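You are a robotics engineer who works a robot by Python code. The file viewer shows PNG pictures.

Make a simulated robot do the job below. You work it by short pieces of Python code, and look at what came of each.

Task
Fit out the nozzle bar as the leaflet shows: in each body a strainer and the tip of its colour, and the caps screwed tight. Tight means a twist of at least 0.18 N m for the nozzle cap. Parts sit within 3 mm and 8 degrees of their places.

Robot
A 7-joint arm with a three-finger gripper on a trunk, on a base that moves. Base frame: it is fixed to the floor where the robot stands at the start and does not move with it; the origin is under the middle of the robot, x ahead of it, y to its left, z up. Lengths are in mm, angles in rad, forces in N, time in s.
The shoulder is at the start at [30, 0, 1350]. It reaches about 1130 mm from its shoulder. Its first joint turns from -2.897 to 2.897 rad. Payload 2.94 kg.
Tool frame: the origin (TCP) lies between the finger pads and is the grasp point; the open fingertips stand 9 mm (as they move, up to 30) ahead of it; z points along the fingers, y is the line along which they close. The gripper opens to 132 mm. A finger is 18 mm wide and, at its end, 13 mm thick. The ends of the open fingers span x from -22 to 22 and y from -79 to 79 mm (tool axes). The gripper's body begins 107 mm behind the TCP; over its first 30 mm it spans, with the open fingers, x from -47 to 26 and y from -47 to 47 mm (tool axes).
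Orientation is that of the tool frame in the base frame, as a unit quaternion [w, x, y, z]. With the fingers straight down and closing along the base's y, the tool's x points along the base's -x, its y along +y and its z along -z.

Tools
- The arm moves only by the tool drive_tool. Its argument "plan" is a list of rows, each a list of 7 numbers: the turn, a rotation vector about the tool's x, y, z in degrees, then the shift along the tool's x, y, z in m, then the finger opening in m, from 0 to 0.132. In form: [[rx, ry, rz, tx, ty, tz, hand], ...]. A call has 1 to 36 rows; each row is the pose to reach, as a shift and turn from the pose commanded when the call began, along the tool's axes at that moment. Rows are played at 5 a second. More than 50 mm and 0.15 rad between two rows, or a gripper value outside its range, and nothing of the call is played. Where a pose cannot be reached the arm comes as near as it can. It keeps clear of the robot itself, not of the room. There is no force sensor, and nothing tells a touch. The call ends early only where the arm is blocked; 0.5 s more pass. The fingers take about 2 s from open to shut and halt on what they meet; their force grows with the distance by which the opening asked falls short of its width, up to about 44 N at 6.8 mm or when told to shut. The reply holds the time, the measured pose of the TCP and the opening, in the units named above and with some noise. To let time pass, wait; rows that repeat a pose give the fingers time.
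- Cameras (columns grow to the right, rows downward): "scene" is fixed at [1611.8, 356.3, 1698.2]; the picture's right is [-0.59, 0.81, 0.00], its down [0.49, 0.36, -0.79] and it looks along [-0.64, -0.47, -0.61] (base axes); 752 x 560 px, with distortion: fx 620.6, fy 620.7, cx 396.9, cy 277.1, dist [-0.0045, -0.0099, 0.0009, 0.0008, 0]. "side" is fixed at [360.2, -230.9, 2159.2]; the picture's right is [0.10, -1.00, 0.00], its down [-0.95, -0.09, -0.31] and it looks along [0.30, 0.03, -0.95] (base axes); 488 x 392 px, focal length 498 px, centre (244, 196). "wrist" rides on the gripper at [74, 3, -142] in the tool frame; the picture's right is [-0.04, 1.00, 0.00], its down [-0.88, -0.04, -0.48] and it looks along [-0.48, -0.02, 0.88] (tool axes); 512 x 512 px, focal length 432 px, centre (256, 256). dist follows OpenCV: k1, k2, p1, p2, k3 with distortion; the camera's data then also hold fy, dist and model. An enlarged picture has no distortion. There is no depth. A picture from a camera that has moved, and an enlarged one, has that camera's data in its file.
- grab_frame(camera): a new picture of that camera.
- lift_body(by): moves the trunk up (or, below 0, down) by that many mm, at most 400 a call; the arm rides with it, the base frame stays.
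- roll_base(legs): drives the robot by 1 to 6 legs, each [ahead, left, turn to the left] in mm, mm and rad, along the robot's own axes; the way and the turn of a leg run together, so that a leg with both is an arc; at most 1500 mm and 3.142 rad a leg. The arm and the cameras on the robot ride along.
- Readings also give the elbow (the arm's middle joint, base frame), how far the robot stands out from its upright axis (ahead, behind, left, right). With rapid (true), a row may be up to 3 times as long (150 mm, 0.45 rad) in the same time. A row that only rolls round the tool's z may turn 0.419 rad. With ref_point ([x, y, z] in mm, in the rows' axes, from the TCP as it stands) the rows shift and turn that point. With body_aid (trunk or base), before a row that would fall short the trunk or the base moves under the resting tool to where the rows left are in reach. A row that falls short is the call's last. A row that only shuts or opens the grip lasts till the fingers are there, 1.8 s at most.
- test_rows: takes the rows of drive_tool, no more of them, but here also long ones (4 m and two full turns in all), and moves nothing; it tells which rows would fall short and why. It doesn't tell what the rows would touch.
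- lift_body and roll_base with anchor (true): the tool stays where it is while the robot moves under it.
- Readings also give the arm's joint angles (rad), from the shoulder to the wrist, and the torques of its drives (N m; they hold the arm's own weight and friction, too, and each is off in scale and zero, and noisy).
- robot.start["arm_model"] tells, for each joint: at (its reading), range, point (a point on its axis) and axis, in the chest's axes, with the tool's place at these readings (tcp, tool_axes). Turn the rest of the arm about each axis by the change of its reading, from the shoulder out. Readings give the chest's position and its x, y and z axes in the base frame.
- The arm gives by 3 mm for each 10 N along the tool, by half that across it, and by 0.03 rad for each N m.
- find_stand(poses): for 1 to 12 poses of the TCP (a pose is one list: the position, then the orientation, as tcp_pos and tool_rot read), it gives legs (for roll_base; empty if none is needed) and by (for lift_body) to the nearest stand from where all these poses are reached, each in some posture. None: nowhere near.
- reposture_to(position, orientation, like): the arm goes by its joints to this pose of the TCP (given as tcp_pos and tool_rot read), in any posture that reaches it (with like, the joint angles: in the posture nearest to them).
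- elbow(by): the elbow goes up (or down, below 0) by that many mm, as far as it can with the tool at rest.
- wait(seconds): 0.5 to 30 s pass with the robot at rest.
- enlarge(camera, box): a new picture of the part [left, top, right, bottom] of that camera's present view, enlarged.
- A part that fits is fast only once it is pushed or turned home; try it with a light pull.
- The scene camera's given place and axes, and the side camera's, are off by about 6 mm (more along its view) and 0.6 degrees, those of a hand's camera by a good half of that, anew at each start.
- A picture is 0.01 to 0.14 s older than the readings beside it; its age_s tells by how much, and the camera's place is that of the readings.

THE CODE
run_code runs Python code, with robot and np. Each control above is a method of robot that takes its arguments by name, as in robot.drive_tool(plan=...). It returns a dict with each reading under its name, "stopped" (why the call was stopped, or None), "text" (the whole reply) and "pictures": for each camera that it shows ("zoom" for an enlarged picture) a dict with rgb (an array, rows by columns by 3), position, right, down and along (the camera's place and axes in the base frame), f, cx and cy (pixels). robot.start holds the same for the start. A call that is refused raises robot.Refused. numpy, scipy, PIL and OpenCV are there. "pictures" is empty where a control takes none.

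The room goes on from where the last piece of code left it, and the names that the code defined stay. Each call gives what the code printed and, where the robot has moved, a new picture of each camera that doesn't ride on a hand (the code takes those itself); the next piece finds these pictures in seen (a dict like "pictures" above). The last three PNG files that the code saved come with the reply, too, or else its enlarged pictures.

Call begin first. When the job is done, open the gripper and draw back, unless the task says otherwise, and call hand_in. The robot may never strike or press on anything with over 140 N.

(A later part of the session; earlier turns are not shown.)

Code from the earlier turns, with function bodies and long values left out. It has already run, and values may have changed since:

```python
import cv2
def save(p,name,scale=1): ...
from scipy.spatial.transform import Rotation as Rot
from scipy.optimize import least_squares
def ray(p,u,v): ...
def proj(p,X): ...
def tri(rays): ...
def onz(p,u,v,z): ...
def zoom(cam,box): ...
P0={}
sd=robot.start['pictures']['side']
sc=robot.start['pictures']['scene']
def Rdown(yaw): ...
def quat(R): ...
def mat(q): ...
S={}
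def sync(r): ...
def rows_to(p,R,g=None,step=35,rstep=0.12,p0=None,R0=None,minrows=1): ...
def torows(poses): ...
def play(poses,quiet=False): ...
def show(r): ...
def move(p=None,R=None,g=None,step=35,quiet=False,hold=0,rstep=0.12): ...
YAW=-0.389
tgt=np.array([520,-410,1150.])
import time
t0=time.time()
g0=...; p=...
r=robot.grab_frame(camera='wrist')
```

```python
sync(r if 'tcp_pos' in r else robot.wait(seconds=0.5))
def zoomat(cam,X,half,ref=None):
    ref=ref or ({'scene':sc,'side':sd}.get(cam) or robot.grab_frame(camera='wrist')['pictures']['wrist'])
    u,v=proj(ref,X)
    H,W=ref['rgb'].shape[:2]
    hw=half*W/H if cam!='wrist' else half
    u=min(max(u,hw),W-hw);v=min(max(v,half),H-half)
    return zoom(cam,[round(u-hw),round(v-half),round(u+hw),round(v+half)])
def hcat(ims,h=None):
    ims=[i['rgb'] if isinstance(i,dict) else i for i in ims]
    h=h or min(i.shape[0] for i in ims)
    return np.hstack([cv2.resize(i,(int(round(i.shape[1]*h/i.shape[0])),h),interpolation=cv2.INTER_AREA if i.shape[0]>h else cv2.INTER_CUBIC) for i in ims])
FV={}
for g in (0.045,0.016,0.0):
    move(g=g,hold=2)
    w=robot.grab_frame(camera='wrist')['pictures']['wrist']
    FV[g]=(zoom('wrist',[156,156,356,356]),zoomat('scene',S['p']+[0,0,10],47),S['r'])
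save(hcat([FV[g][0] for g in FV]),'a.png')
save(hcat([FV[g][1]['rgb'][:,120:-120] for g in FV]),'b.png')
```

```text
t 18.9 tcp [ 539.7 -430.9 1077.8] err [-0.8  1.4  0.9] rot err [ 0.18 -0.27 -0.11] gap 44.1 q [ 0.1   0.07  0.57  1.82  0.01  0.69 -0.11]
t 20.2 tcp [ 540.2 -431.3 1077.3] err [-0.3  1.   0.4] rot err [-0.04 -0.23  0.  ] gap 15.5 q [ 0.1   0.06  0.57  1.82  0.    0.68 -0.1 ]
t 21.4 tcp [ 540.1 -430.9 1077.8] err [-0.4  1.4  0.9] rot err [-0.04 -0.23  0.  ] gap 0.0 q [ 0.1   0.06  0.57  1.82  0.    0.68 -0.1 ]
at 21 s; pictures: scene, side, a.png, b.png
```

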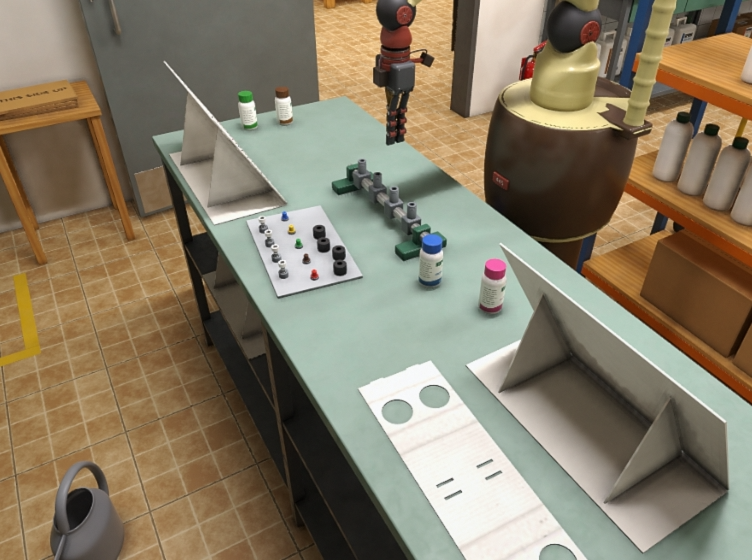

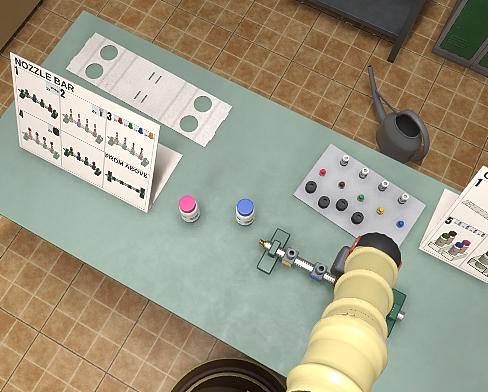

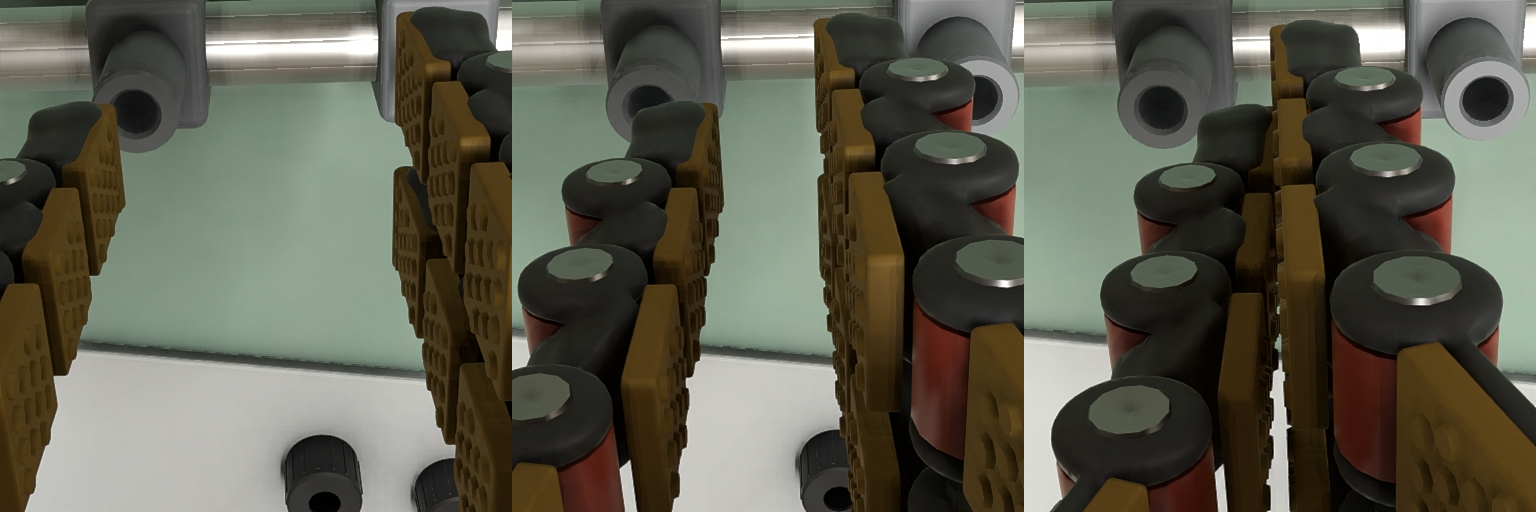

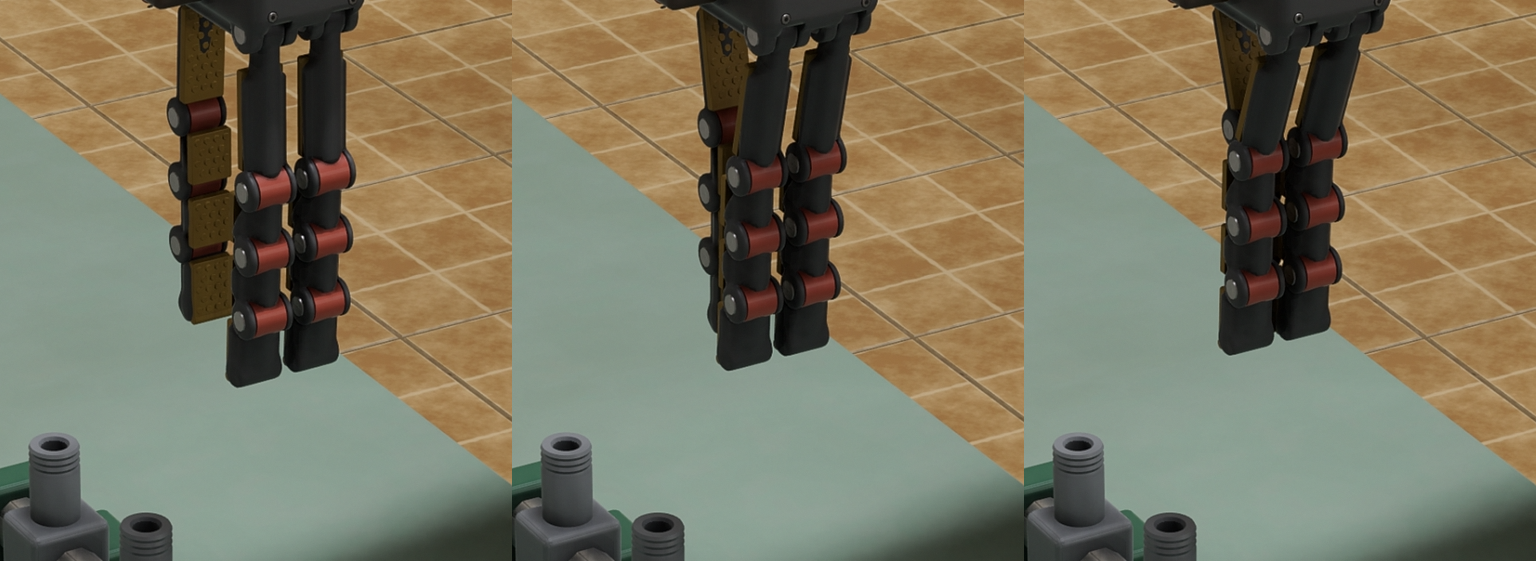

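```python
move(g=0.12,hold=2)
def wcam():
    return robot.grab_frame(camera='wrist')['pictures']['wrist']
def camR(p): 
    M=np.stack([p['right'],p['down'],p['along']],1).astype(float)
    U,_,Vt=np.linalg.svd(M);return U@Vt
Bk=['By','Bb','Bg','Br']
w=wcam()
for k,uv in zip(Bk[1:],[(503,293),(313,299),(125,303)]): print(k,onz(w,uv[0]/1.5,uv[1]/1.5,970),P0[k])
views=[]
def snap(keys,P,half=43):
    r=robot.wait(seconds=0.5)
    w=wcam(); z={}
    for k in keys:
        u,v=proj(w,P[k])
        if 25<u<487 and 25<v<475: z[k]=zoomat('wrist',P[k],half,w)
    views.append(dict(r=r,w=w,z=z,cp=S['p'].copy(),cR=S['R'].copy()))
    return views[-1]
c=(P0['Bb']+P0['Bg'])/2
for dy,z,off in [(0,1090,0),(0.8,1060,0),(1.57,1090,0),(2.4,1050,0),(1.57,1030,0),(0,1030,0),(-0.8,1080,0),(-1.57,1040,0),(-2.3,1090,0)]:
    move([c[0],c[1],z],Rdown(YAW+dy),quiet=True)
    v=snap(Bk,P0); show(v['r'])
save(np.vstack([hcat([v['w'] for v in views[i:i+3]],400) for i in (0,3,6)]),'a.png')
```

```text
t 23.9 tcp [ 540.2 -430.9 1077.6] err [-0.3  1.4  0.7] rot err [ 0.18 -0.27 -0.11] gap 120.3 q [ 0.1   0.06  0.57  1.82  0.01  0.68 -0.1 ]
Bb [ 579.3  -395.23  970.  ] [ 581.35 -400.85  969.11]
Bg [ 549.26 -466.78  970.  ] [ 550.17 -473.65  970.39]
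Br [ 518.62 -537.61  970.  ] [ 518.37 -547.45  971.21]
t 25.8 tcp [ 568.1 -434.7 1089.8] err [ 2.34  2.55 -0.2 ] rot err [ 0.2  -0.16  0.03] gap 120.3 q [ 0.08  0.1   0.54  1.76  0.01  0.73 -0.08]
t 28.6 tcp [ 567.  -437.6 1059.7] err [ 1.24 -0.35 -0.3 ] rot err [ 0.22  0.05 -0.23] gap 120.3 q [ 0.08  0.14  0.57  1.75  0.01  0.68 -0.88]
t 31.0 tcp [ 565.7 -437.8 1091.6] err [-0.06 -0.55  1.6 ] rot err [-0.06  0.1  -0.41] gap 120.3 q [ 0.08  0.1   0.55  1.76 -0.    0.74 -1.64]
t 33.4 tcp [ 566.9 -436.8 1050.3] err [1.14 0.45 0.3 ] rot err [-0.  -0.   0.2] gap 120.3 q [ 0.08  0.15  0.58  1.75  0.    0.66 -2.48]
t 35.8 tcp [ 566.7 -436.7 1030.4] err [0.94 0.55 0.4 ] rot err [-0.1  -0.06 -0.  ] gap 120.3 q [ 0.08  0.17  0.6   1.75  0.    0.62 -1.65]
t 39.7 tcp [ 566.7 -436.4 1030.9] err [0.94 0.85 0.9 ] rot err [ 0.09 -0.13 -0.2 ] gap 120.3 q [ 0.08  0.17  0.6   1.74  0.    0.62 -0.08]
t 42.0 tcp [ 566.3 -437.4 1080.8] err [ 0.54 -0.15  0.8 ] rot err [-0.06 -0.09 -0.02] gap 120.3 q [0.08 0.11 0.56 1.76 0.   0.72 0.72]
t 44.3 tcp [ 567.1 -436.1 1041.5] err [1.34 1.15 1.5 ] rot err [-0.16  0.03 -0.35] gap 120.3 q [ 0.08  0.15  0.6   1.75 -0.    0.64  1.5 ]
t 46.7 tcp [ 568.3 -436.7 1090.9] err [2.54 0.55 0.9 ] rot err [ 0.    0.   -0.17] gap 120.3 q [0.08 0.1  0.55 1.75 0.   0.74 2.22]
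at 47 s; pictures: scene, side, a.png
```

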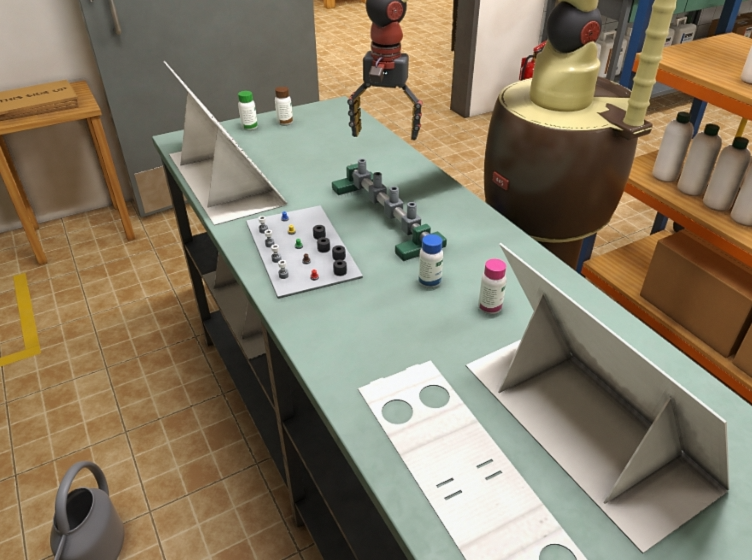

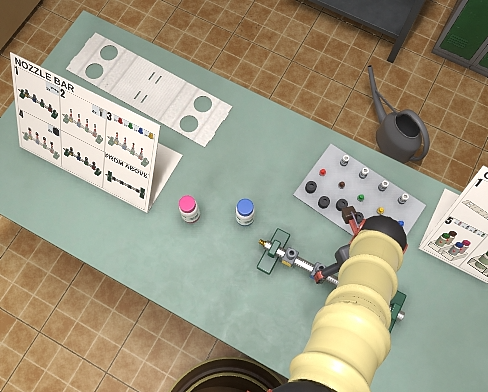

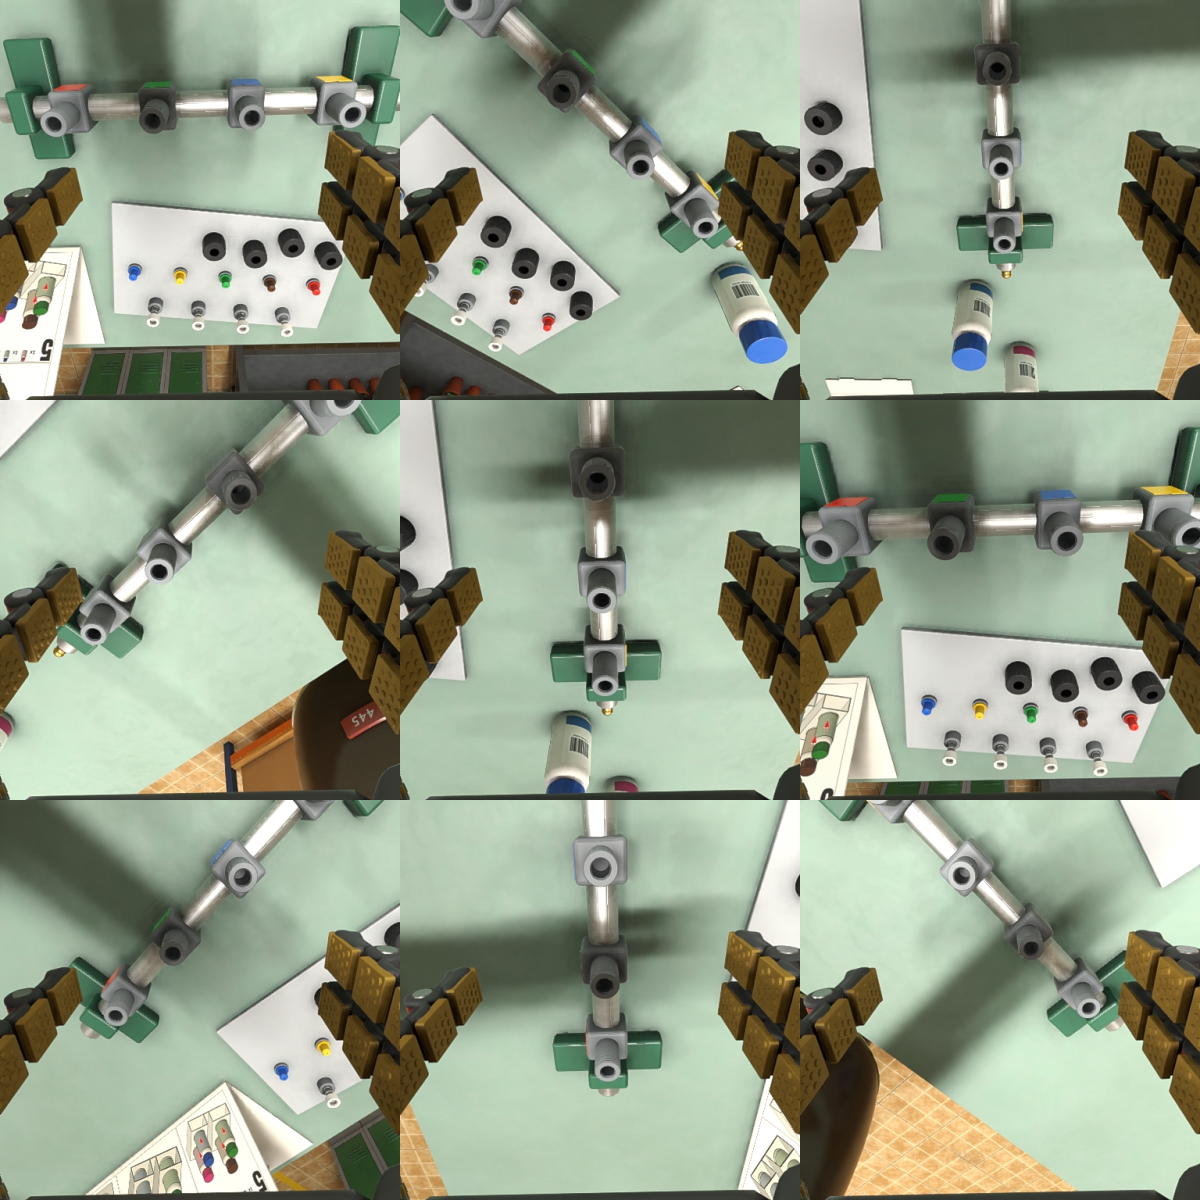

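```python
from scipy.ndimage import map_coordinates, gaussian_filter, gaussian_filter1d
def rectify(p,C,half=16,res=0.1,ex=np.array([1.,0,0]),ey=np.array([0,-1.,0])):
    n=int(round(2*half/res)); a=(np.arange(n)+0.5)*res-half
    X=np.asarray(C)[None,None,:]+a[None,:,None]*ex+a[:,None,None]*ey
    uv=proj(p,X)-0.5
    return cv2.remap(p['rgb'],uv[...,0].astype(np.float32),uv[...,1].astype(np.float32),cv2.INTER_LINEAR)
def loggray(im): return np.log(im.astype(np.float32)+12)
def circ_search(im,rpx,search,sig=1.5,angs=None):
    L=loggray(im); L=np.stack([gaussian_filter(L[...,c],sig) for c in range(3)],-1)
    gy,gx=np.gradient(L,axis=(0,1))
    n=im.shape[0]; acc=np.zeros((n,n),np.float32)
    angs=np.linspace(0,2*np.pi,72,endpoint=False) if angs is None else angs
    for a in angs:
        g=np.linalg.norm(gx*np.cos(a)+gy*np.sin(a),axis=-1)-0.7*np.linalg.norm(-gx*np.sin(a)+gy*np.cos(a),axis=-1)
        g=np.clip(g,0,0.04).astype(np.float32)
        acc+=cv2.warpAffine(g,np.float32([[1,0,-rpx*np.cos(a)],[0,1,-rpx*np.sin(a)]]),(n,n))
    yy,xx=np.mgrid[:n,:n]; acc[np.hypot(xx-n/2+.5,yy-n/2+.5)>search]=0
    i=np.unravel_index(acc.argmax(),acc.shape); return np.array([i[1],i[0]],float),acc.max()/len(angs)/0.04
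def circ_refine(im,c,r,dr,sig=1.0,angs=None,fixr=False):
    L=loggray(im); angs=np.linspace(0,2*np.pi,120,endpoint=False) if angs is None else angs
    c=np.array(c,float)
    for it in range(3):
        t=np.arange(-dr-3,dr+3.01,0.25); rr=r+t
        xs=c[0]+np.outer(np.cos(angs),rr); ys=c[1]+np.outer(np.sin(angs),rr)
        pr=np.stack([map_coordinates(L[...,k],[ys,xs],order=1) for k in range(3)],-1)
        g=np.linalg.norm(gaussian_filter1d(pr,sig*4,axis=1,order=1),axis=-1); g[:,np.abs(t)>dr]=0
        j=g.argmax(1); ii=np.arange(len(angs)); px,py=xs[ii,j],ys[ii,j]; wt=np.clip(g[ii,j]/np.median(g[ii,j]+1e-9),0,1)
        f=lambda q:wt*(np.hypot(px-q[0],py-q[1])-(r if fixr else q[2]))
        s=least_squares(f,[c[0],c[1],r],loss='cauchy',f_scale=0.6); c=s.x[:2]; r=r if fixr else s.x[2]
        dr=max(2,dr*0.6)
    return c,r,float(np.mean(np.abs(np.hypot(px-c[0],py-c[1])-r)<1.0))
def findc(p,C,r,search=10,dr=0.4,res=0.1,half=None,angs=None,fixr=False,ex=np.array([1.,0,0]),ey=np.array([0,-1.,0])):
    half=half or float(np.ceil(r+search+2))
    im=rectify(p,C,half,res,ex,ey)
    c,sc_=circ_search(im,r/res,search/res,angs=angs)
    c,rr,q=circ_refine(im,c,r/res,dr/res,angs=angs,fixr=fixr)
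    X=np.asarray(C)+((c[0]+.5)*res-half)*ex+((c[1]+.5)*res-half)*ey
    vis=im.copy()
    for a in np.linspace(0,2*np.pi,24,endpoint=False): cv2.circle(vis,(int(round(c[0]+rr*np.cos(a))),int(round(c[1]+rr*np.sin(a)))),1,(255,0,255),-1)
    return dict(X=X,r=rr*res,q=q,s=sc_,vis=vis,uv=proj(p,X))
def grid(ims,ncol,sz=200):
    ims=[cv2.resize(i['rgb'] if isinstance(i,dict) else i,(sz,sz),interpolation=cv2.INTER_AREA) for i in ims]
    while len(ims)%ncol: ims.append(np.zeros((sz,sz,3),np.uint8))
    return np.vstack([np.hstack(ims[i:i+ncol]) for i in range(0,len(ims),ncol)])
G={'By':np.array([610,-323.5,970.]),'Bb':np.array([579.3,-395.2,970]),'Bg':np.array([549.3,-466.8,970]),'Br':np.array([518.6,-537.6,970])}
obs=[];vis=[]
for i,v in enumerate(views):
    for k,p in v['z'].items():
        f=findc(p,G[k],6.3,search=9)
        print(i,k,f['X'],round(f['r'],2),round(f['q'],2),round(f['s'],2)); vis.append(f['vis']); obs.append((i,k,f))
save(grid(vis,7),'a.png')
```

```text
0 By [ 612.48 -322.09  970.  ] 6.43 0.62 0.98
0 Bb [ 581.78 -394.72  970.  ] 6.54 1.0 0.99
0 Bg [ 551.66 -466.82  970.  ] 6.16 0.56 0.72
0 Br [ 520.88 -538.93  970.  ] 6.5 0.76 0.98
1 By [ 611.39 -326.16  970.  ] 6.48 0.91 1.0
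1 Bb [ 581.05 -398.03  970.  ] 6.32 0.57 1.0
1 Bg [ 550.87 -469.8   970.  ] 6.1 0.53 0.78
2 By [ 613.43 -329.61  970.  ] 6.46 0.85 1.0
2 Bb [ 583.18 -401.5   970.  ] 6.3 0.54 1.0
2 Bg [ 552.92 -473.32  970.  ] 6.09 0.56 0.82
3 By [ 612.53 -331.39  970.  ] 6.24 0.41 0.39
3 Bb [ 582.06 -403.52  970.  ] 6.23 0.47 0.38
3 Bg [ 555.53 -469.89  970.  ] 6.42 0.47 0.45
4 By [ 612.19 -332.43  970.  ] 6.39 0.94 0.96
4 Bb [ 582.19 -403.4   970.  ] 6.32 0.65 1.0
4 Bg [ 552.17 -474.16  970.  ] 6.05 0.49 0.75
5 Bb [ 580.45 -394.38  970.  ] 6.44 1.0 1.0
5 Bg [ 550.32 -465.37  970.  ] 6.42 0.98 0.81
6 Bb [ 584.08 -393.18  970.  ] 6.52 1.0 0.98
6 Bg [ 553.64 -465.52  970.  ] 6.37 0.4 0.83
6 Br [ 523.24 -537.13  970.  ] 6.48 0.91 0.99
7 Bb [ 588.47 -393.62  970.  ] 6.46 1.0 0.84
7 Bg [ 558.24 -465.31  970.  ] 6.34 0.6 0.8
7 Br [ 514.55 -543.61  970.  ] 6.31 0.4 0.53
8 Bb [ 587.02 -396.08  970.  ] 6.45 0.37 0.4
8 Bg [ 557.66 -465.89  970.  ] 6.37 0.33 0.37
8 Br [ 513.99 -540.89  970.  ] 6.33 0.39 0.39
at 47 s; pictures: a.png
```

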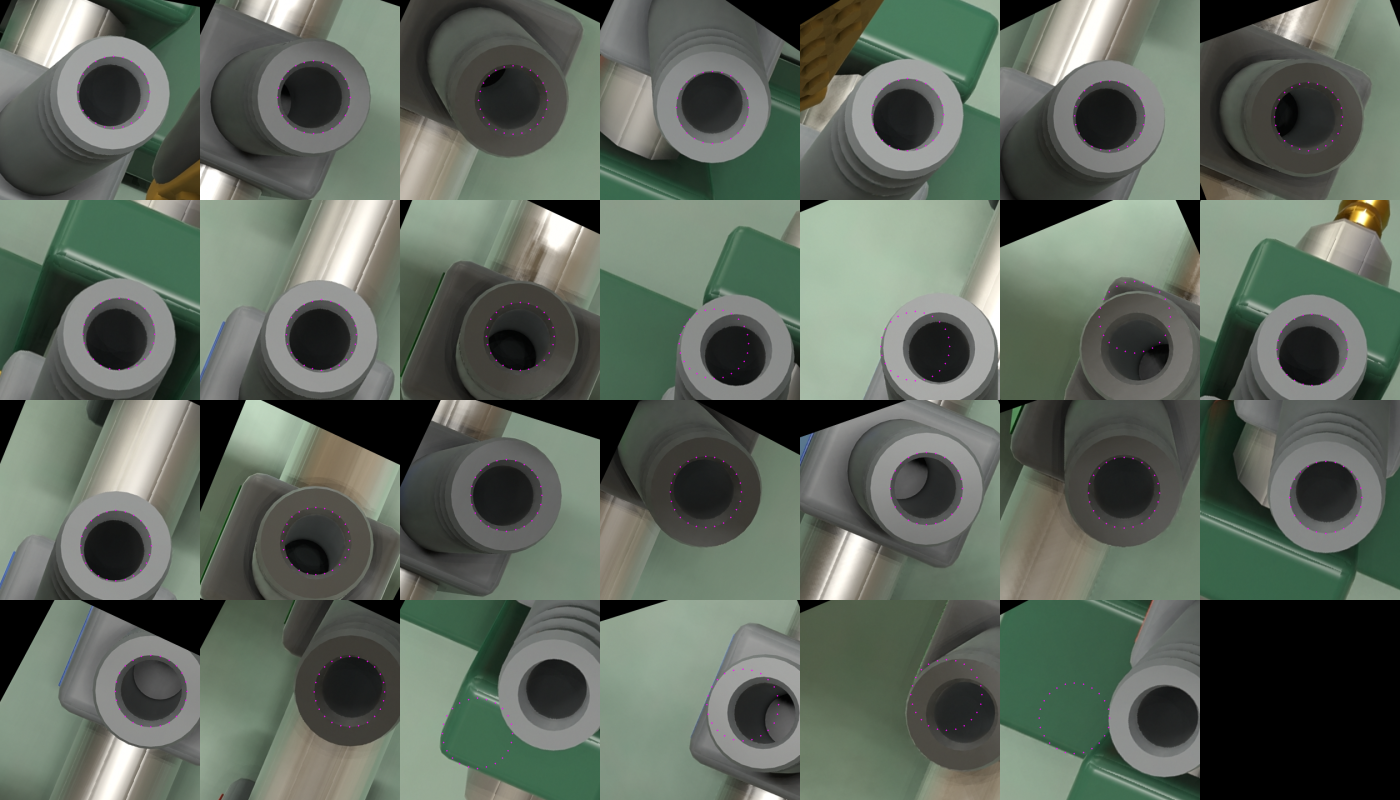

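```python
def findcc(p,C,rs,search=10,res=0.1,dr=0.3,angs=None,ex=np.array([1.,0,0]),ey=np.array([0,-1.,0]),clip=0.04):
    half=float(np.ceil(max(rs)+search+2)); im=rectify(p,C,half,res,ex,ey); L0=loggray(im)
    L=np.stack([gaussian_filter(L0[...,c],1.5) for c in range(3)],-1); gy,gx=np.gradient(L,axis=(0,1)); n=im.shape[0]
    acc=np.zeros((n,n),np.float32); A=np.linspace(0,2*np.pi,48,endpoint=False) if angs is None else angs[::3]
    for a in A:
        g=np.linalg.norm(gx*np.cos(a)+gy*np.sin(a),axis=-1)-0.7*np.linalg.norm(-gx*np.sin(a)+gy*np.cos(a),axis=-1)
        g=np.clip(g,0,clip).astype(np.float32)
        for r in rs: acc+=cv2.warpAffine(g,np.float32([[1,0,-r/res*np.cos(a)],[0,1,-r/res*np.sin(a)]]),(n,n))
    yy,xx=np.mgrid[:n,:n]; acc[np.hypot(xx-n/2+.5,yy-n/2+.5)>search/res]=0
    i=np.unravel_index(acc.argmax(),acc.shape); c=np.array([i[1],i[0]],float); s=1.0; d=dr/res
    A=np.linspace(0,2*np.pi,120,endpoint=False) if angs is None else angs
    for it in range(3):
        PX=[];PY=[];W=[];RR=[]
        for r in rs:
            t=np.arange(-d-4,d+4.01,0.25); rr=s*r/res+t
            xs=c[0]+np.outer(np.cos(A),rr); ys=c[1]+np.outer(np.sin(A),rr)
            pr=np.stack([map_coordinates(L0[...,k],[ys,xs],order=1) for k in range(3)],-1)
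            g=np.linalg.norm(gaussian_filter1d(pr,4,axis=1,order=1),axis=-1); g[:,np.abs(t)>d]=0
            j=g.argmax(1); ii=np.arange(len(A)); PX+=list(xs[ii,j]);PY+=list(ys[ii,j]);W+=list(np.clip(g[ii,j]/0.01,0,1));RR+=[r/res]*len(A)
        PX,PY,W,RR=map(np.array,(PX,PY,W,RR))
        so=least_squares(lambda q:W*(np.hypot(PX-q[0],PY-q[1])-q[2]*RR),[c[0],c[1],s],loss='cauchy',f_scale=0.5); c=so.x[:2]; s=so.x[2]; d=max(2,d*0.7)
    e=np.hypot(PX-c[0],PY-c[1])
    X=np.asarray(C)+((c[0]+.5)*res-half)*ex+((c[1]+.5)*res-half)*ey
    vis=im.copy()
    for r in rs:
        for a in np.linspace(0,2*np.pi,24,endpoint=False): cv2.circle(vis,(int(round(c[0]+s*r/res*np.cos(a))),int(round(c[1]+s*r/res*np.sin(a)))),1,(255,0,255),-1)
    m=int((max(rs)+3)/res); vis=cv2.getRectSubPix(vis,(2*m,2*m),(float(c[0]),float(c[1])))
    return dict(X=X,s=s,r=[round(float(np.median(e[RR==r/res]))*res,2) for r in rs],q=float(np.mean((np.abs(e-s*RR)<1)&(W>0.3))),vis=vis,uv=proj(p,X))
obs=[];vis=[]
for i,v in enumerate(views):
    for k,p in v['z'].items():
        f=findcc(p,G[k]+[5,-2,0],[6.45,9.85],search=13)
        print(i,k,f['X'],f['r'],round(f['q'],2),round(f['s'],3)); vis.append(f['vis']); obs.append((i,k,f))
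save(grid(vis,9,150),'a.png')
# nominal mount
Ms=[];ts=[]
for v in views:
    Rt=mat(v['r']['tool_rot']);Ms.append(Rt.T@camR(v['w']));ts.append(Rt.T@(v['w']['position']-v['r']['tcp_pos']))
Mn=Rot.from_matrix(Ms).mean().as_matrix();tn=np.mean(ts,0);print(Mn*100,np.array(ts))
```

```text
0 By [ 612.39 -322.25  970.  ] [6.55, 10.12] 0.88 1.024
0 Bb [ 581.76 -394.72  970.  ] [6.53, 10.08] 0.9 1.021
0 Bg [ 551.28 -466.95  970.  ] [6.52, 10.05] 0.93 1.018
0 Br [ 520.87 -538.91  970.  ] [6.51, 10.04] 0.88 1.017
1 By [ 611.37 -326.22  970.  ] [6.51, 10.04] 0.77 1.017
1 Bb [ 580.91 -398.25  970.  ] [6.49, 10.01] 0.93 1.014
1 Bg [ 550.56 -470.11  970.  ] [6.5, 9.99] 0.95 1.012
2 By [ 613.42 -329.69  970.  ] [6.49, 10.05] 0.72 1.017
2 Bb [ 583.13 -401.76  970.  ] [6.51, 10.05] 0.96 1.017
2 Bg [ 552.85 -473.82  970.  ] [6.51, 10.03] 0.92 1.016
3 By [ 616.52 -332.53  970.  ] [6.45, 9.98] 0.79 1.01
3 Bb [ 586.32 -403.93  970.  ] [6.48, 9.99] 0.92 1.012
3 Bg [ 555.98 -475.61  970.  ] [6.52, 10.02] 0.99 1.014
4 By [ 612.2  -332.49  970.  ] [6.4, 9.92] 0.82 1.004
4 Bb [ 582.16 -403.57  970.  ] [6.42, 9.92] 0.89 1.004
4 Bg [ 552.13 -474.64  970.  ] [6.45, 9.91] 0.97 1.003
5 Bb [ 580.45 -394.38  970.  ] [6.43, 9.93] 0.87 1.005
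5 Bg [ 550.33 -465.37  970.  ] [6.42, 9.87] 0.9 1.0
6 Bb [ 584.08 -393.17  970.  ] [6.52, 10.07] 1.0 1.019
6 Bg [ 553.62 -465.21  970.  ] [6.53, 10.03] 0.91 1.016
6 Br [ 523.25 -537.09  970.  ] [6.49, 10.04] 0.85 1.017
7 Bb [ 588.46 -393.63  970.  ] [6.46, 9.97] 0.95 1.009
7 Bg [ 558.37 -465.16  970.  ] [6.48, 9.96] 0.94 1.008
7 Br [ 528.29 -536.68  970.  ] [6.44, 9.98] 0.84 1.01
8 Bb [ 590.73 -397.54  970.  ] [6.48, 10.01] 1.0 1.014
8 Bg [ 560.49 -469.41  970.  ] [6.5, 9.99] 0.96 1.012
8 Br [ 530.18 -541.38  970.  ] [6.49, 10.05] 0.82 1.017
[[ -4.38 -87.9  -47.49]
 [ 99.9   -3.85  -2.08]
 [ -0.   -47.53  87.98]] [[  73.52    4.06 -143.37]
 [  71.54    4.33 -143.04]
 [  72.65    1.67 -141.58]
 [  74.87    2.03 -143.1 ]
 [  73.46    2.41 -141.52]
 [  72.52    5.07 -141.5 ]
 [  73.89    3.93 -143.02]
 [  74.36    4.29 -141.3 ]
 [  73.67    4.03 -141.6 ]]
at 47 s; pictures: a.png
```

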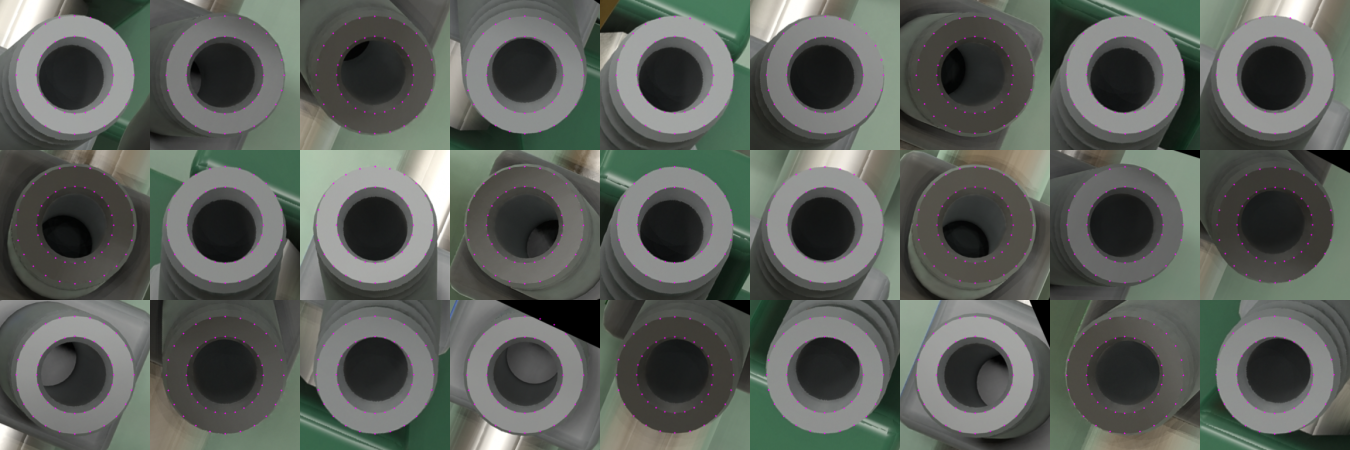

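```python
def corr(p,x,dp=None):
    Rc=camR(p); Rn=Rc@Rot.from_rotvec(x[:3]).as_matrix()
    q=dict(p); q['position']=np.array(p['position'])+Rc@x[3:6]+(0 if dp is None else dp)
    q['right'],q['down'],q['along']=Rn.T
    if len(x)>6: q['f']=p['f']*(1+x[6])
    return q
def BA(usef=False,src='cam'):
    def res(x):
        out=[]
        for i,k,f in obs:
            v=views[i]; p=dict(v['z'][k])
            if src=='tcp':
                Rt=mat(v['r']['tool_rot']); p['position']=v['r']['tcp_pos']+Rt@tn
            if src=='cmd':
                Rt=v['cR']; p['position']=v['cp']+Rt@tn; p['right'],p['down'],p['along']=(Rt@Mn).T
            q=corr(p,np.r_[x[:6],x[6] if usef else 0]); j=Bk.index(k); X=x[7+3*j:10+3*j]
            out+=list((proj(q,X)-f['uv'])/q['f']*((X-q['position'])@q['along']))
        return np.r_[out,x[:3]/0.006*0.3,x[3:6]/4*0.3,x[6]/0.02*0.3]
    s=least_squares(res,np.r_[np.zeros(7),np.concatenate([G[k] for k in Bk])],x_scale='jac')
    e=s.fun[:-7].reshape(-1,2)
    print(src,'rms',np.sqrt((e**2).mean()),'rot deg',np.degrees(s.x[:3]),'t',s.x[3:6],'f',s.x[6]); X=s.x[7:].reshape(4,3);print(X,np.linalg.norm(np.diff(X,axis=0),axis=1))
    return s,e
for src in ('cam','tcp','cmd'):
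    s,e=BA(False,src)
s,e=BA(True)
s,e=BA(False)
for (i,k,f),ee in zip(obs,e): print(i,k,ee)
```

```text
cam rms 0.42494364481980157 rot deg [ 0.13 -0.09 -0.01] t [-0.74  3.22 -1.83] f -2.0183790969380886e-20
[[ 618.85 -319.94  959.39]
 [ 586.49 -396.01  960.03]
 [ 554.55 -471.67  959.93]
 [ 522.23 -548.    958.88]] [82.67 82.13 82.9 ]
tcp rms 0.45459495998015087 rot deg [-0.07 -0.26 -0.05] t [-0.01  1.92  0.66] f -9.741088520362677e-20
[[ 615.89 -323.74  963.34]
 [ 585.06 -396.98  961.42]
 [ 553.54 -471.42  961.64]
 [ 522.54 -545.53  962.19]] [79.49 80.84 80.33]
cmd rms 0.7353742472480955 rot deg [0.2  0.32 0.2 ] t [-2.44  2.72  1.47] f -7.279530516201219e-21
[[ 613.84 -325.02  963.34]
 [ 583.54 -397.63  961.36]
 [ 552.35 -471.73  961.38]
 [ 520.83 -547.67  958.01]] [78.7 80.4 82.3]
cam rms 0.42392208818646143 rot deg [ 0.17 -0.09 -0.  ] t [-0.75  2.64 -2.12] f 0.006584980167349841
[[ 618.84 -320.01  957.76]
 [ 586.51 -395.98  958.38]
 [ 554.54 -471.7   958.27]
 [ 522.26 -547.88  957.34]] [82.57 82.19 82.75]
cam rms 0.42494364481980157 rot deg [ 0.13 -0.09 -0.01] t [-0.74  3.22 -1.83] f -2.0183790969380886e-20
[[ 618.85 -319.94  959.39]
 [ 586.49 -396.01  960.03]
 [ 554.55 -471.67  959.93]
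 [ 522.23 -548.    958.88]] [82.67 82.13 82.9 ]
0 By [-0.18  0.09]
0 Bb [-0.05  0.08]
0 Bg [0.1  0.06]
0 Br [-0.33 -0.24]
1 By [-0.42 -0.77]
1 Bb [-0.38 -0.78]
1 Bg [-0.35 -0.76]
2 By [0.27 0.16]
2 Bb [ 0.56 -0.17]
2 Bg [ 0.64 -0.39]
3 By [-0.7   0.14]
3 Bb [-0.39  0.19]
3 Bg [-0.67  0.25]
4 By [0.2  0.31]
4 Bb [0.34 0.2 ]
4 Bg [0.27 0.13]
5 Bb [-0.56  0.34]
5 Bg [-0.55  0.46]
6 Bb [0.89 0.15]
6 Bg [1.04 0.12]
6 Br [0.75 0.14]
7 Bb [ 0.26 -0.14]
7 Bg [ 0.21 -0.28]
7 Br [ 0.07 -0.35]
8 Bb [-0.52  0.13]
8 Bg [-0.39  0.37]
8 Br [-0.13  0.59]
at 47 s; pictures: none, as the robot has not moved
```

```python
Tk=['s1','s2','s3','s4','red','brown','green','yellow','blue','c1','c2','c3','c4']
G.update({k:np.array(v) for k,v in zip(Bk,[[616,-323,962],[585,-397,962],[554,-471,962],[522.5,-545,962]])})
for k in Tk: G[k]=P0[k]+[3,3,-7]
move([600,-440,1080],Rdown(YAW),quiet=True)
for P,dy in [((700,-450,1060),0),((790,-430,1010),0),((750,-530,1010),0),((800,-480,1000),-0.7),((800,-500,1030),-1.57),((830,-480,1000),0.1),((800,-500,1010),1.57),((790,-470,1050),2.6),((690,-450,1080),2.6)]:
    move(P,Rdown(YAW+dy),quiet=True)
    v=snap(Tk+Bk,G); show(v['r'])
save(np.vstack([hcat([v['w'] for v in views[i:i+3]],400) for i in (9,12,15)]),'a.png')
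```

```text
t 52.7 tcp [ 698.4 -449.  1060.2] err [-1.6  1.   0.2] rot err [-0.11  0.02 -0.56] gap 120.3 q [ 0.    0.4   0.48  1.42 -0.    0.84  0.01]
t 55.2 tcp [ 792.3 -429.8 1010.8] err [2.3 0.2 0.8] rot err [-0.11  0.02 -0.56] gap 120.3 q [-0.07  0.66  0.41  1.17 -0.    0.9   0.08]
t 57.5 tcp [ 753.7 -531.7 1011.5] err [ 3.7 -1.7  1.5] rot err [-0.11  0.02 -0.56] gap 120.3 q [ 0.08  0.67  0.41  1.16 -0.    0.9  -0.07]
t 59.7 tcp [ 803.  -480.6 1001.2] err [ 3.  -0.6  1.2] rot err [-0.1   0.06 -0.02] gap 120.3 q [-0.01  0.75  0.38  1.08  0.    0.93  0.72]
t 62.2 tcp [ 801.3 -500.4 1030.8] err [ 1.3 -0.4  0.8] rot err [ 0.    0.   -0.09] gap 120.3 q [0.02 0.73 0.35 1.06 0.   0.99 1.56]
t 66.0 tcp [ 830.8 -479.4 1000.6] err [0.8 0.6 0.6] rot err [ 0.32 -0.16 -0.35] gap 120.3 q [-0.02  0.83  0.34  0.98  0.01  0.99 -0.07]
t 69.4 tcp [ 802.1 -500.4 1011.4] err [ 2.1 -0.4  1.4] rot err [ 0.13 -0.19 -0.35] gap 120.3 q [ 0.02  0.75  0.37  1.06  0.01  0.96 -1.58]
t 72.1 tcp [ 791.2 -471.7 1050.5] err [ 1.2 -1.7  0.5] rot err [-0.36  0.05 -0.58] gap 120.3 q [-0.02  0.65  0.38  1.13 -0.01  0.97 -2.57]
t 73.9 tcp [ 689.8 -448.6 1078.5] err [-0.2  1.4 -1.5] rot err [-0.1  -0.2  -0.07] gap 120.3 q [ 0.01  0.36  0.48  1.44  0.    0.85 -2.61]
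at 74 s; pictures: scene, side, a.png
```

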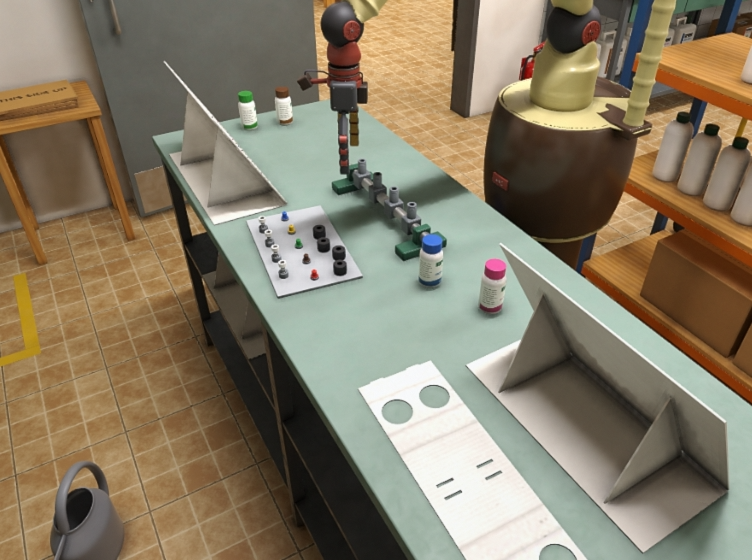

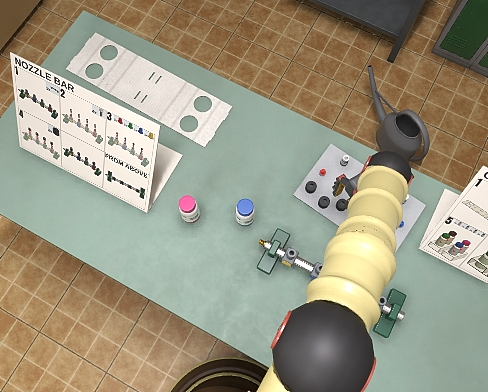

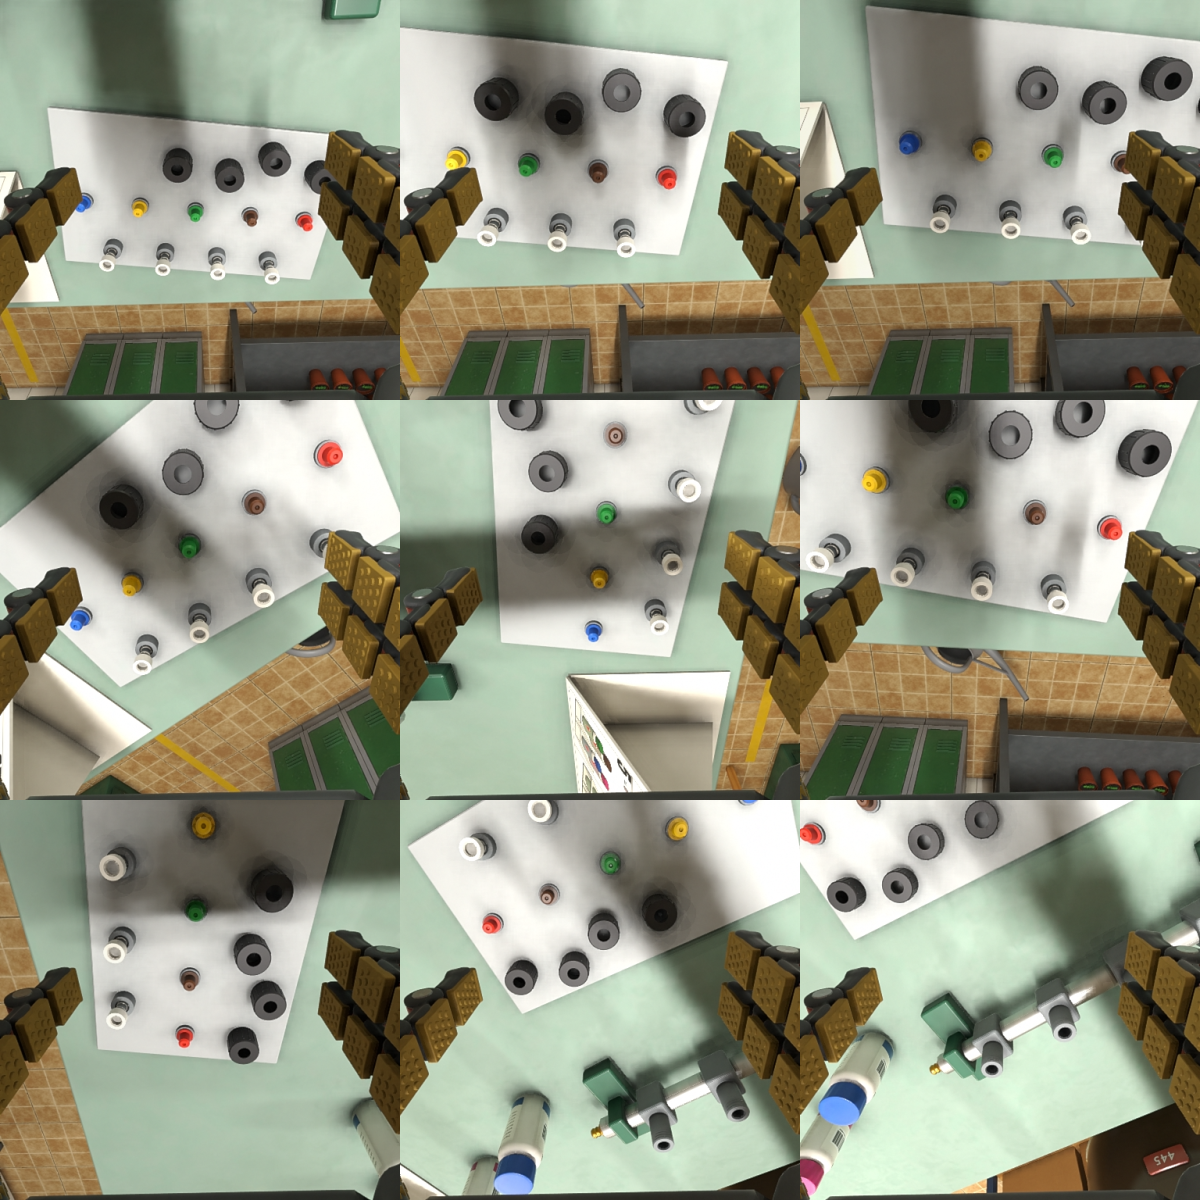

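```python
xc=np.r_[np.radians([0.03,-0.18,-0.03]),[-0.4,2.5,-0.6]]
ims=[]
for i,k in [(14,'s2'),(13,'s2'),(15,'s3'),(14,'green'),(14,'red'),(14,'yellow'),(13,'brown'),(14,'c1'),(10,'c2'),(13,'blue'),(15,'c4'),(12,'s3')]:
    if k in views[i]['z']:
        im=rectify(corr(views[i]['z'][k],xc),G[k],20,0.1); 
        for a in range(0,400,50): cv2.line(im,(a,195),(a,205),(255,0,255),1);cv2.line(im,(195,a),(205,a),(255,0,255),1)
        ims.append(im)
save(grid(ims,4,400),'a.png')
```

```text
at 74 s; pictures: a.png
```

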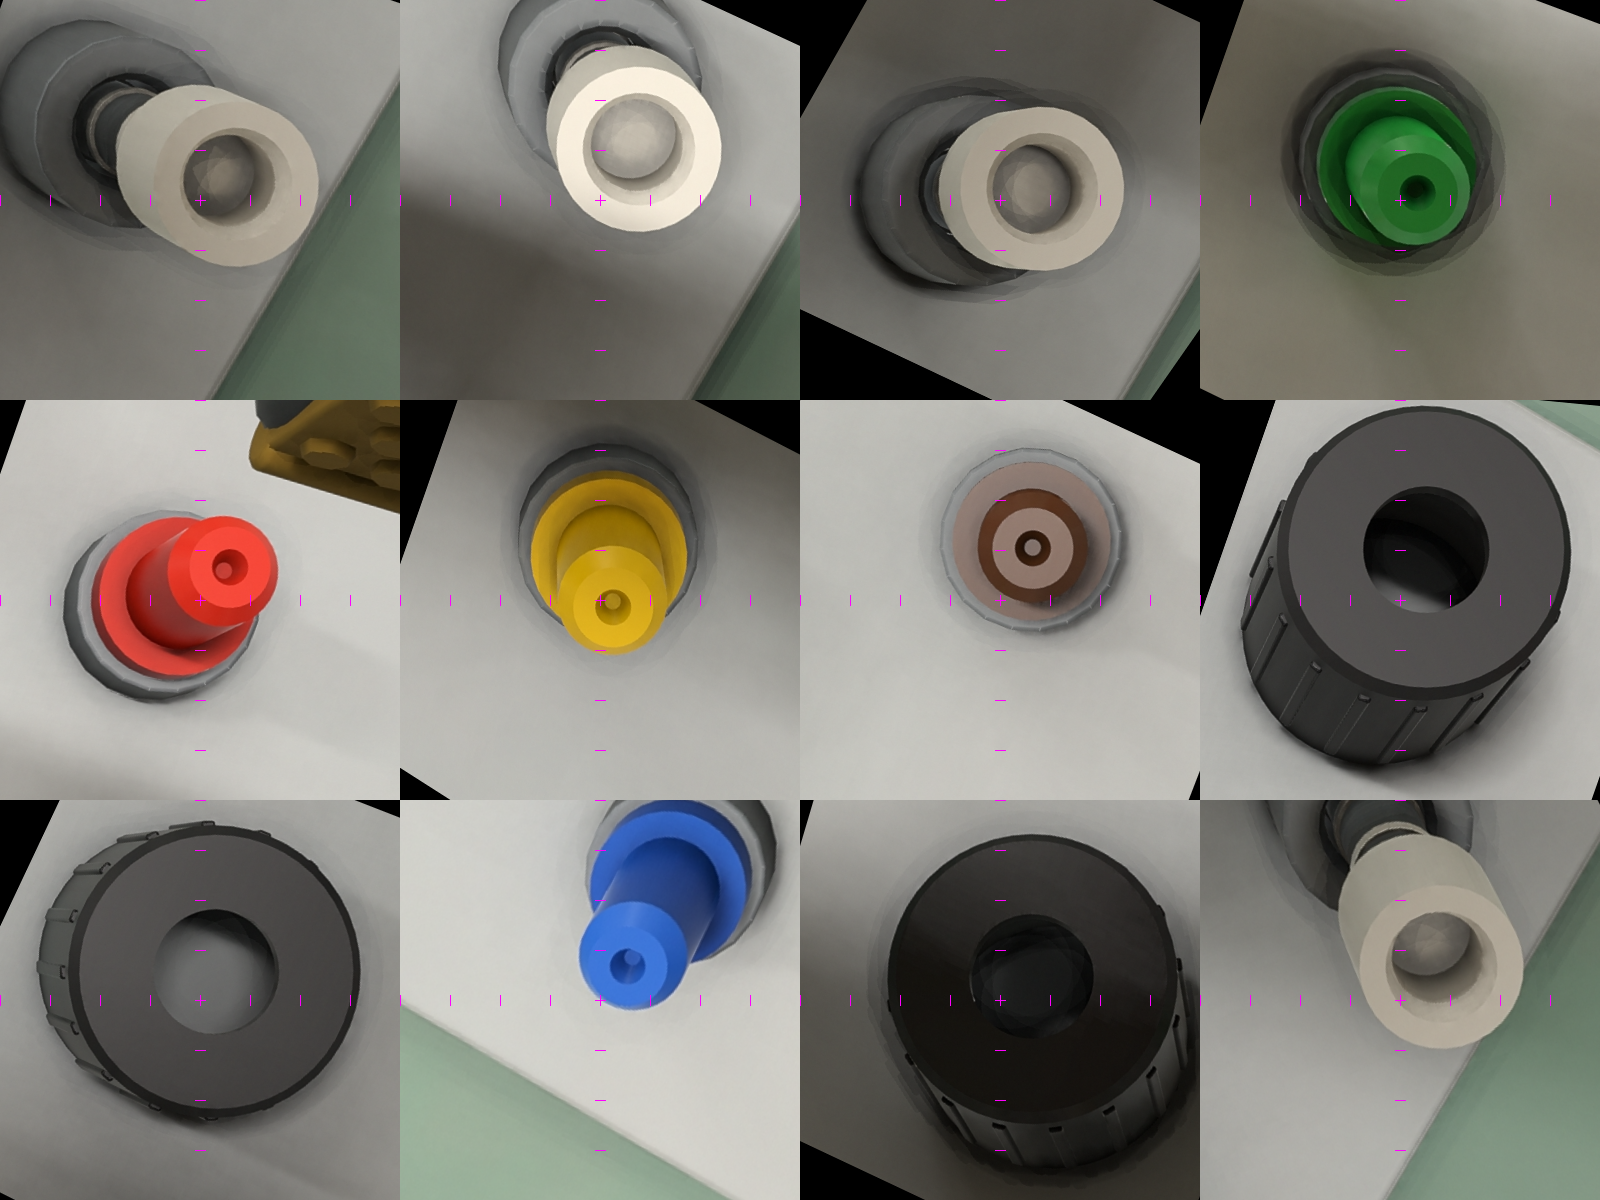

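```python
RS={k:[6.65,10.25] for k in Bk}
for k in Tk: RS[k]=[5.55,8.2] if k[0]=='s' else ([6.3,13.8] if k[0]=='c' else [1.8,4.05])
obs=[];vis=[]
for i,v in enumerate(views):
    for k,p in v['z'].items():
        q=corr(p,xc)
        f=findcc(q,G[k]+([0,0,0] if k in Bk else [2.5,3,0]),RS[k],search=7,clip=0.02)
        f['ok']=f['q']>0.6 and abs(f['s']-1)<0.04
        obs.append((i,k,f))
        if i>=9:
            im=cv2.resize(f['vis'],(110,110),interpolation=cv2.INTER_AREA);cv2.putText(im,f"{i}{k[:2]} {f['q']:.2f}",(2,12),0,0.4,(0,255,255) if f['ok'] else (255,0,0),1);vis.append(im)
save(grid(vis,13,110),'a.png')
print(len(obs),sum(f['ok'] for _,_,f in obs))
```

```text
121 117
at 74 s; pictures: a.png
```

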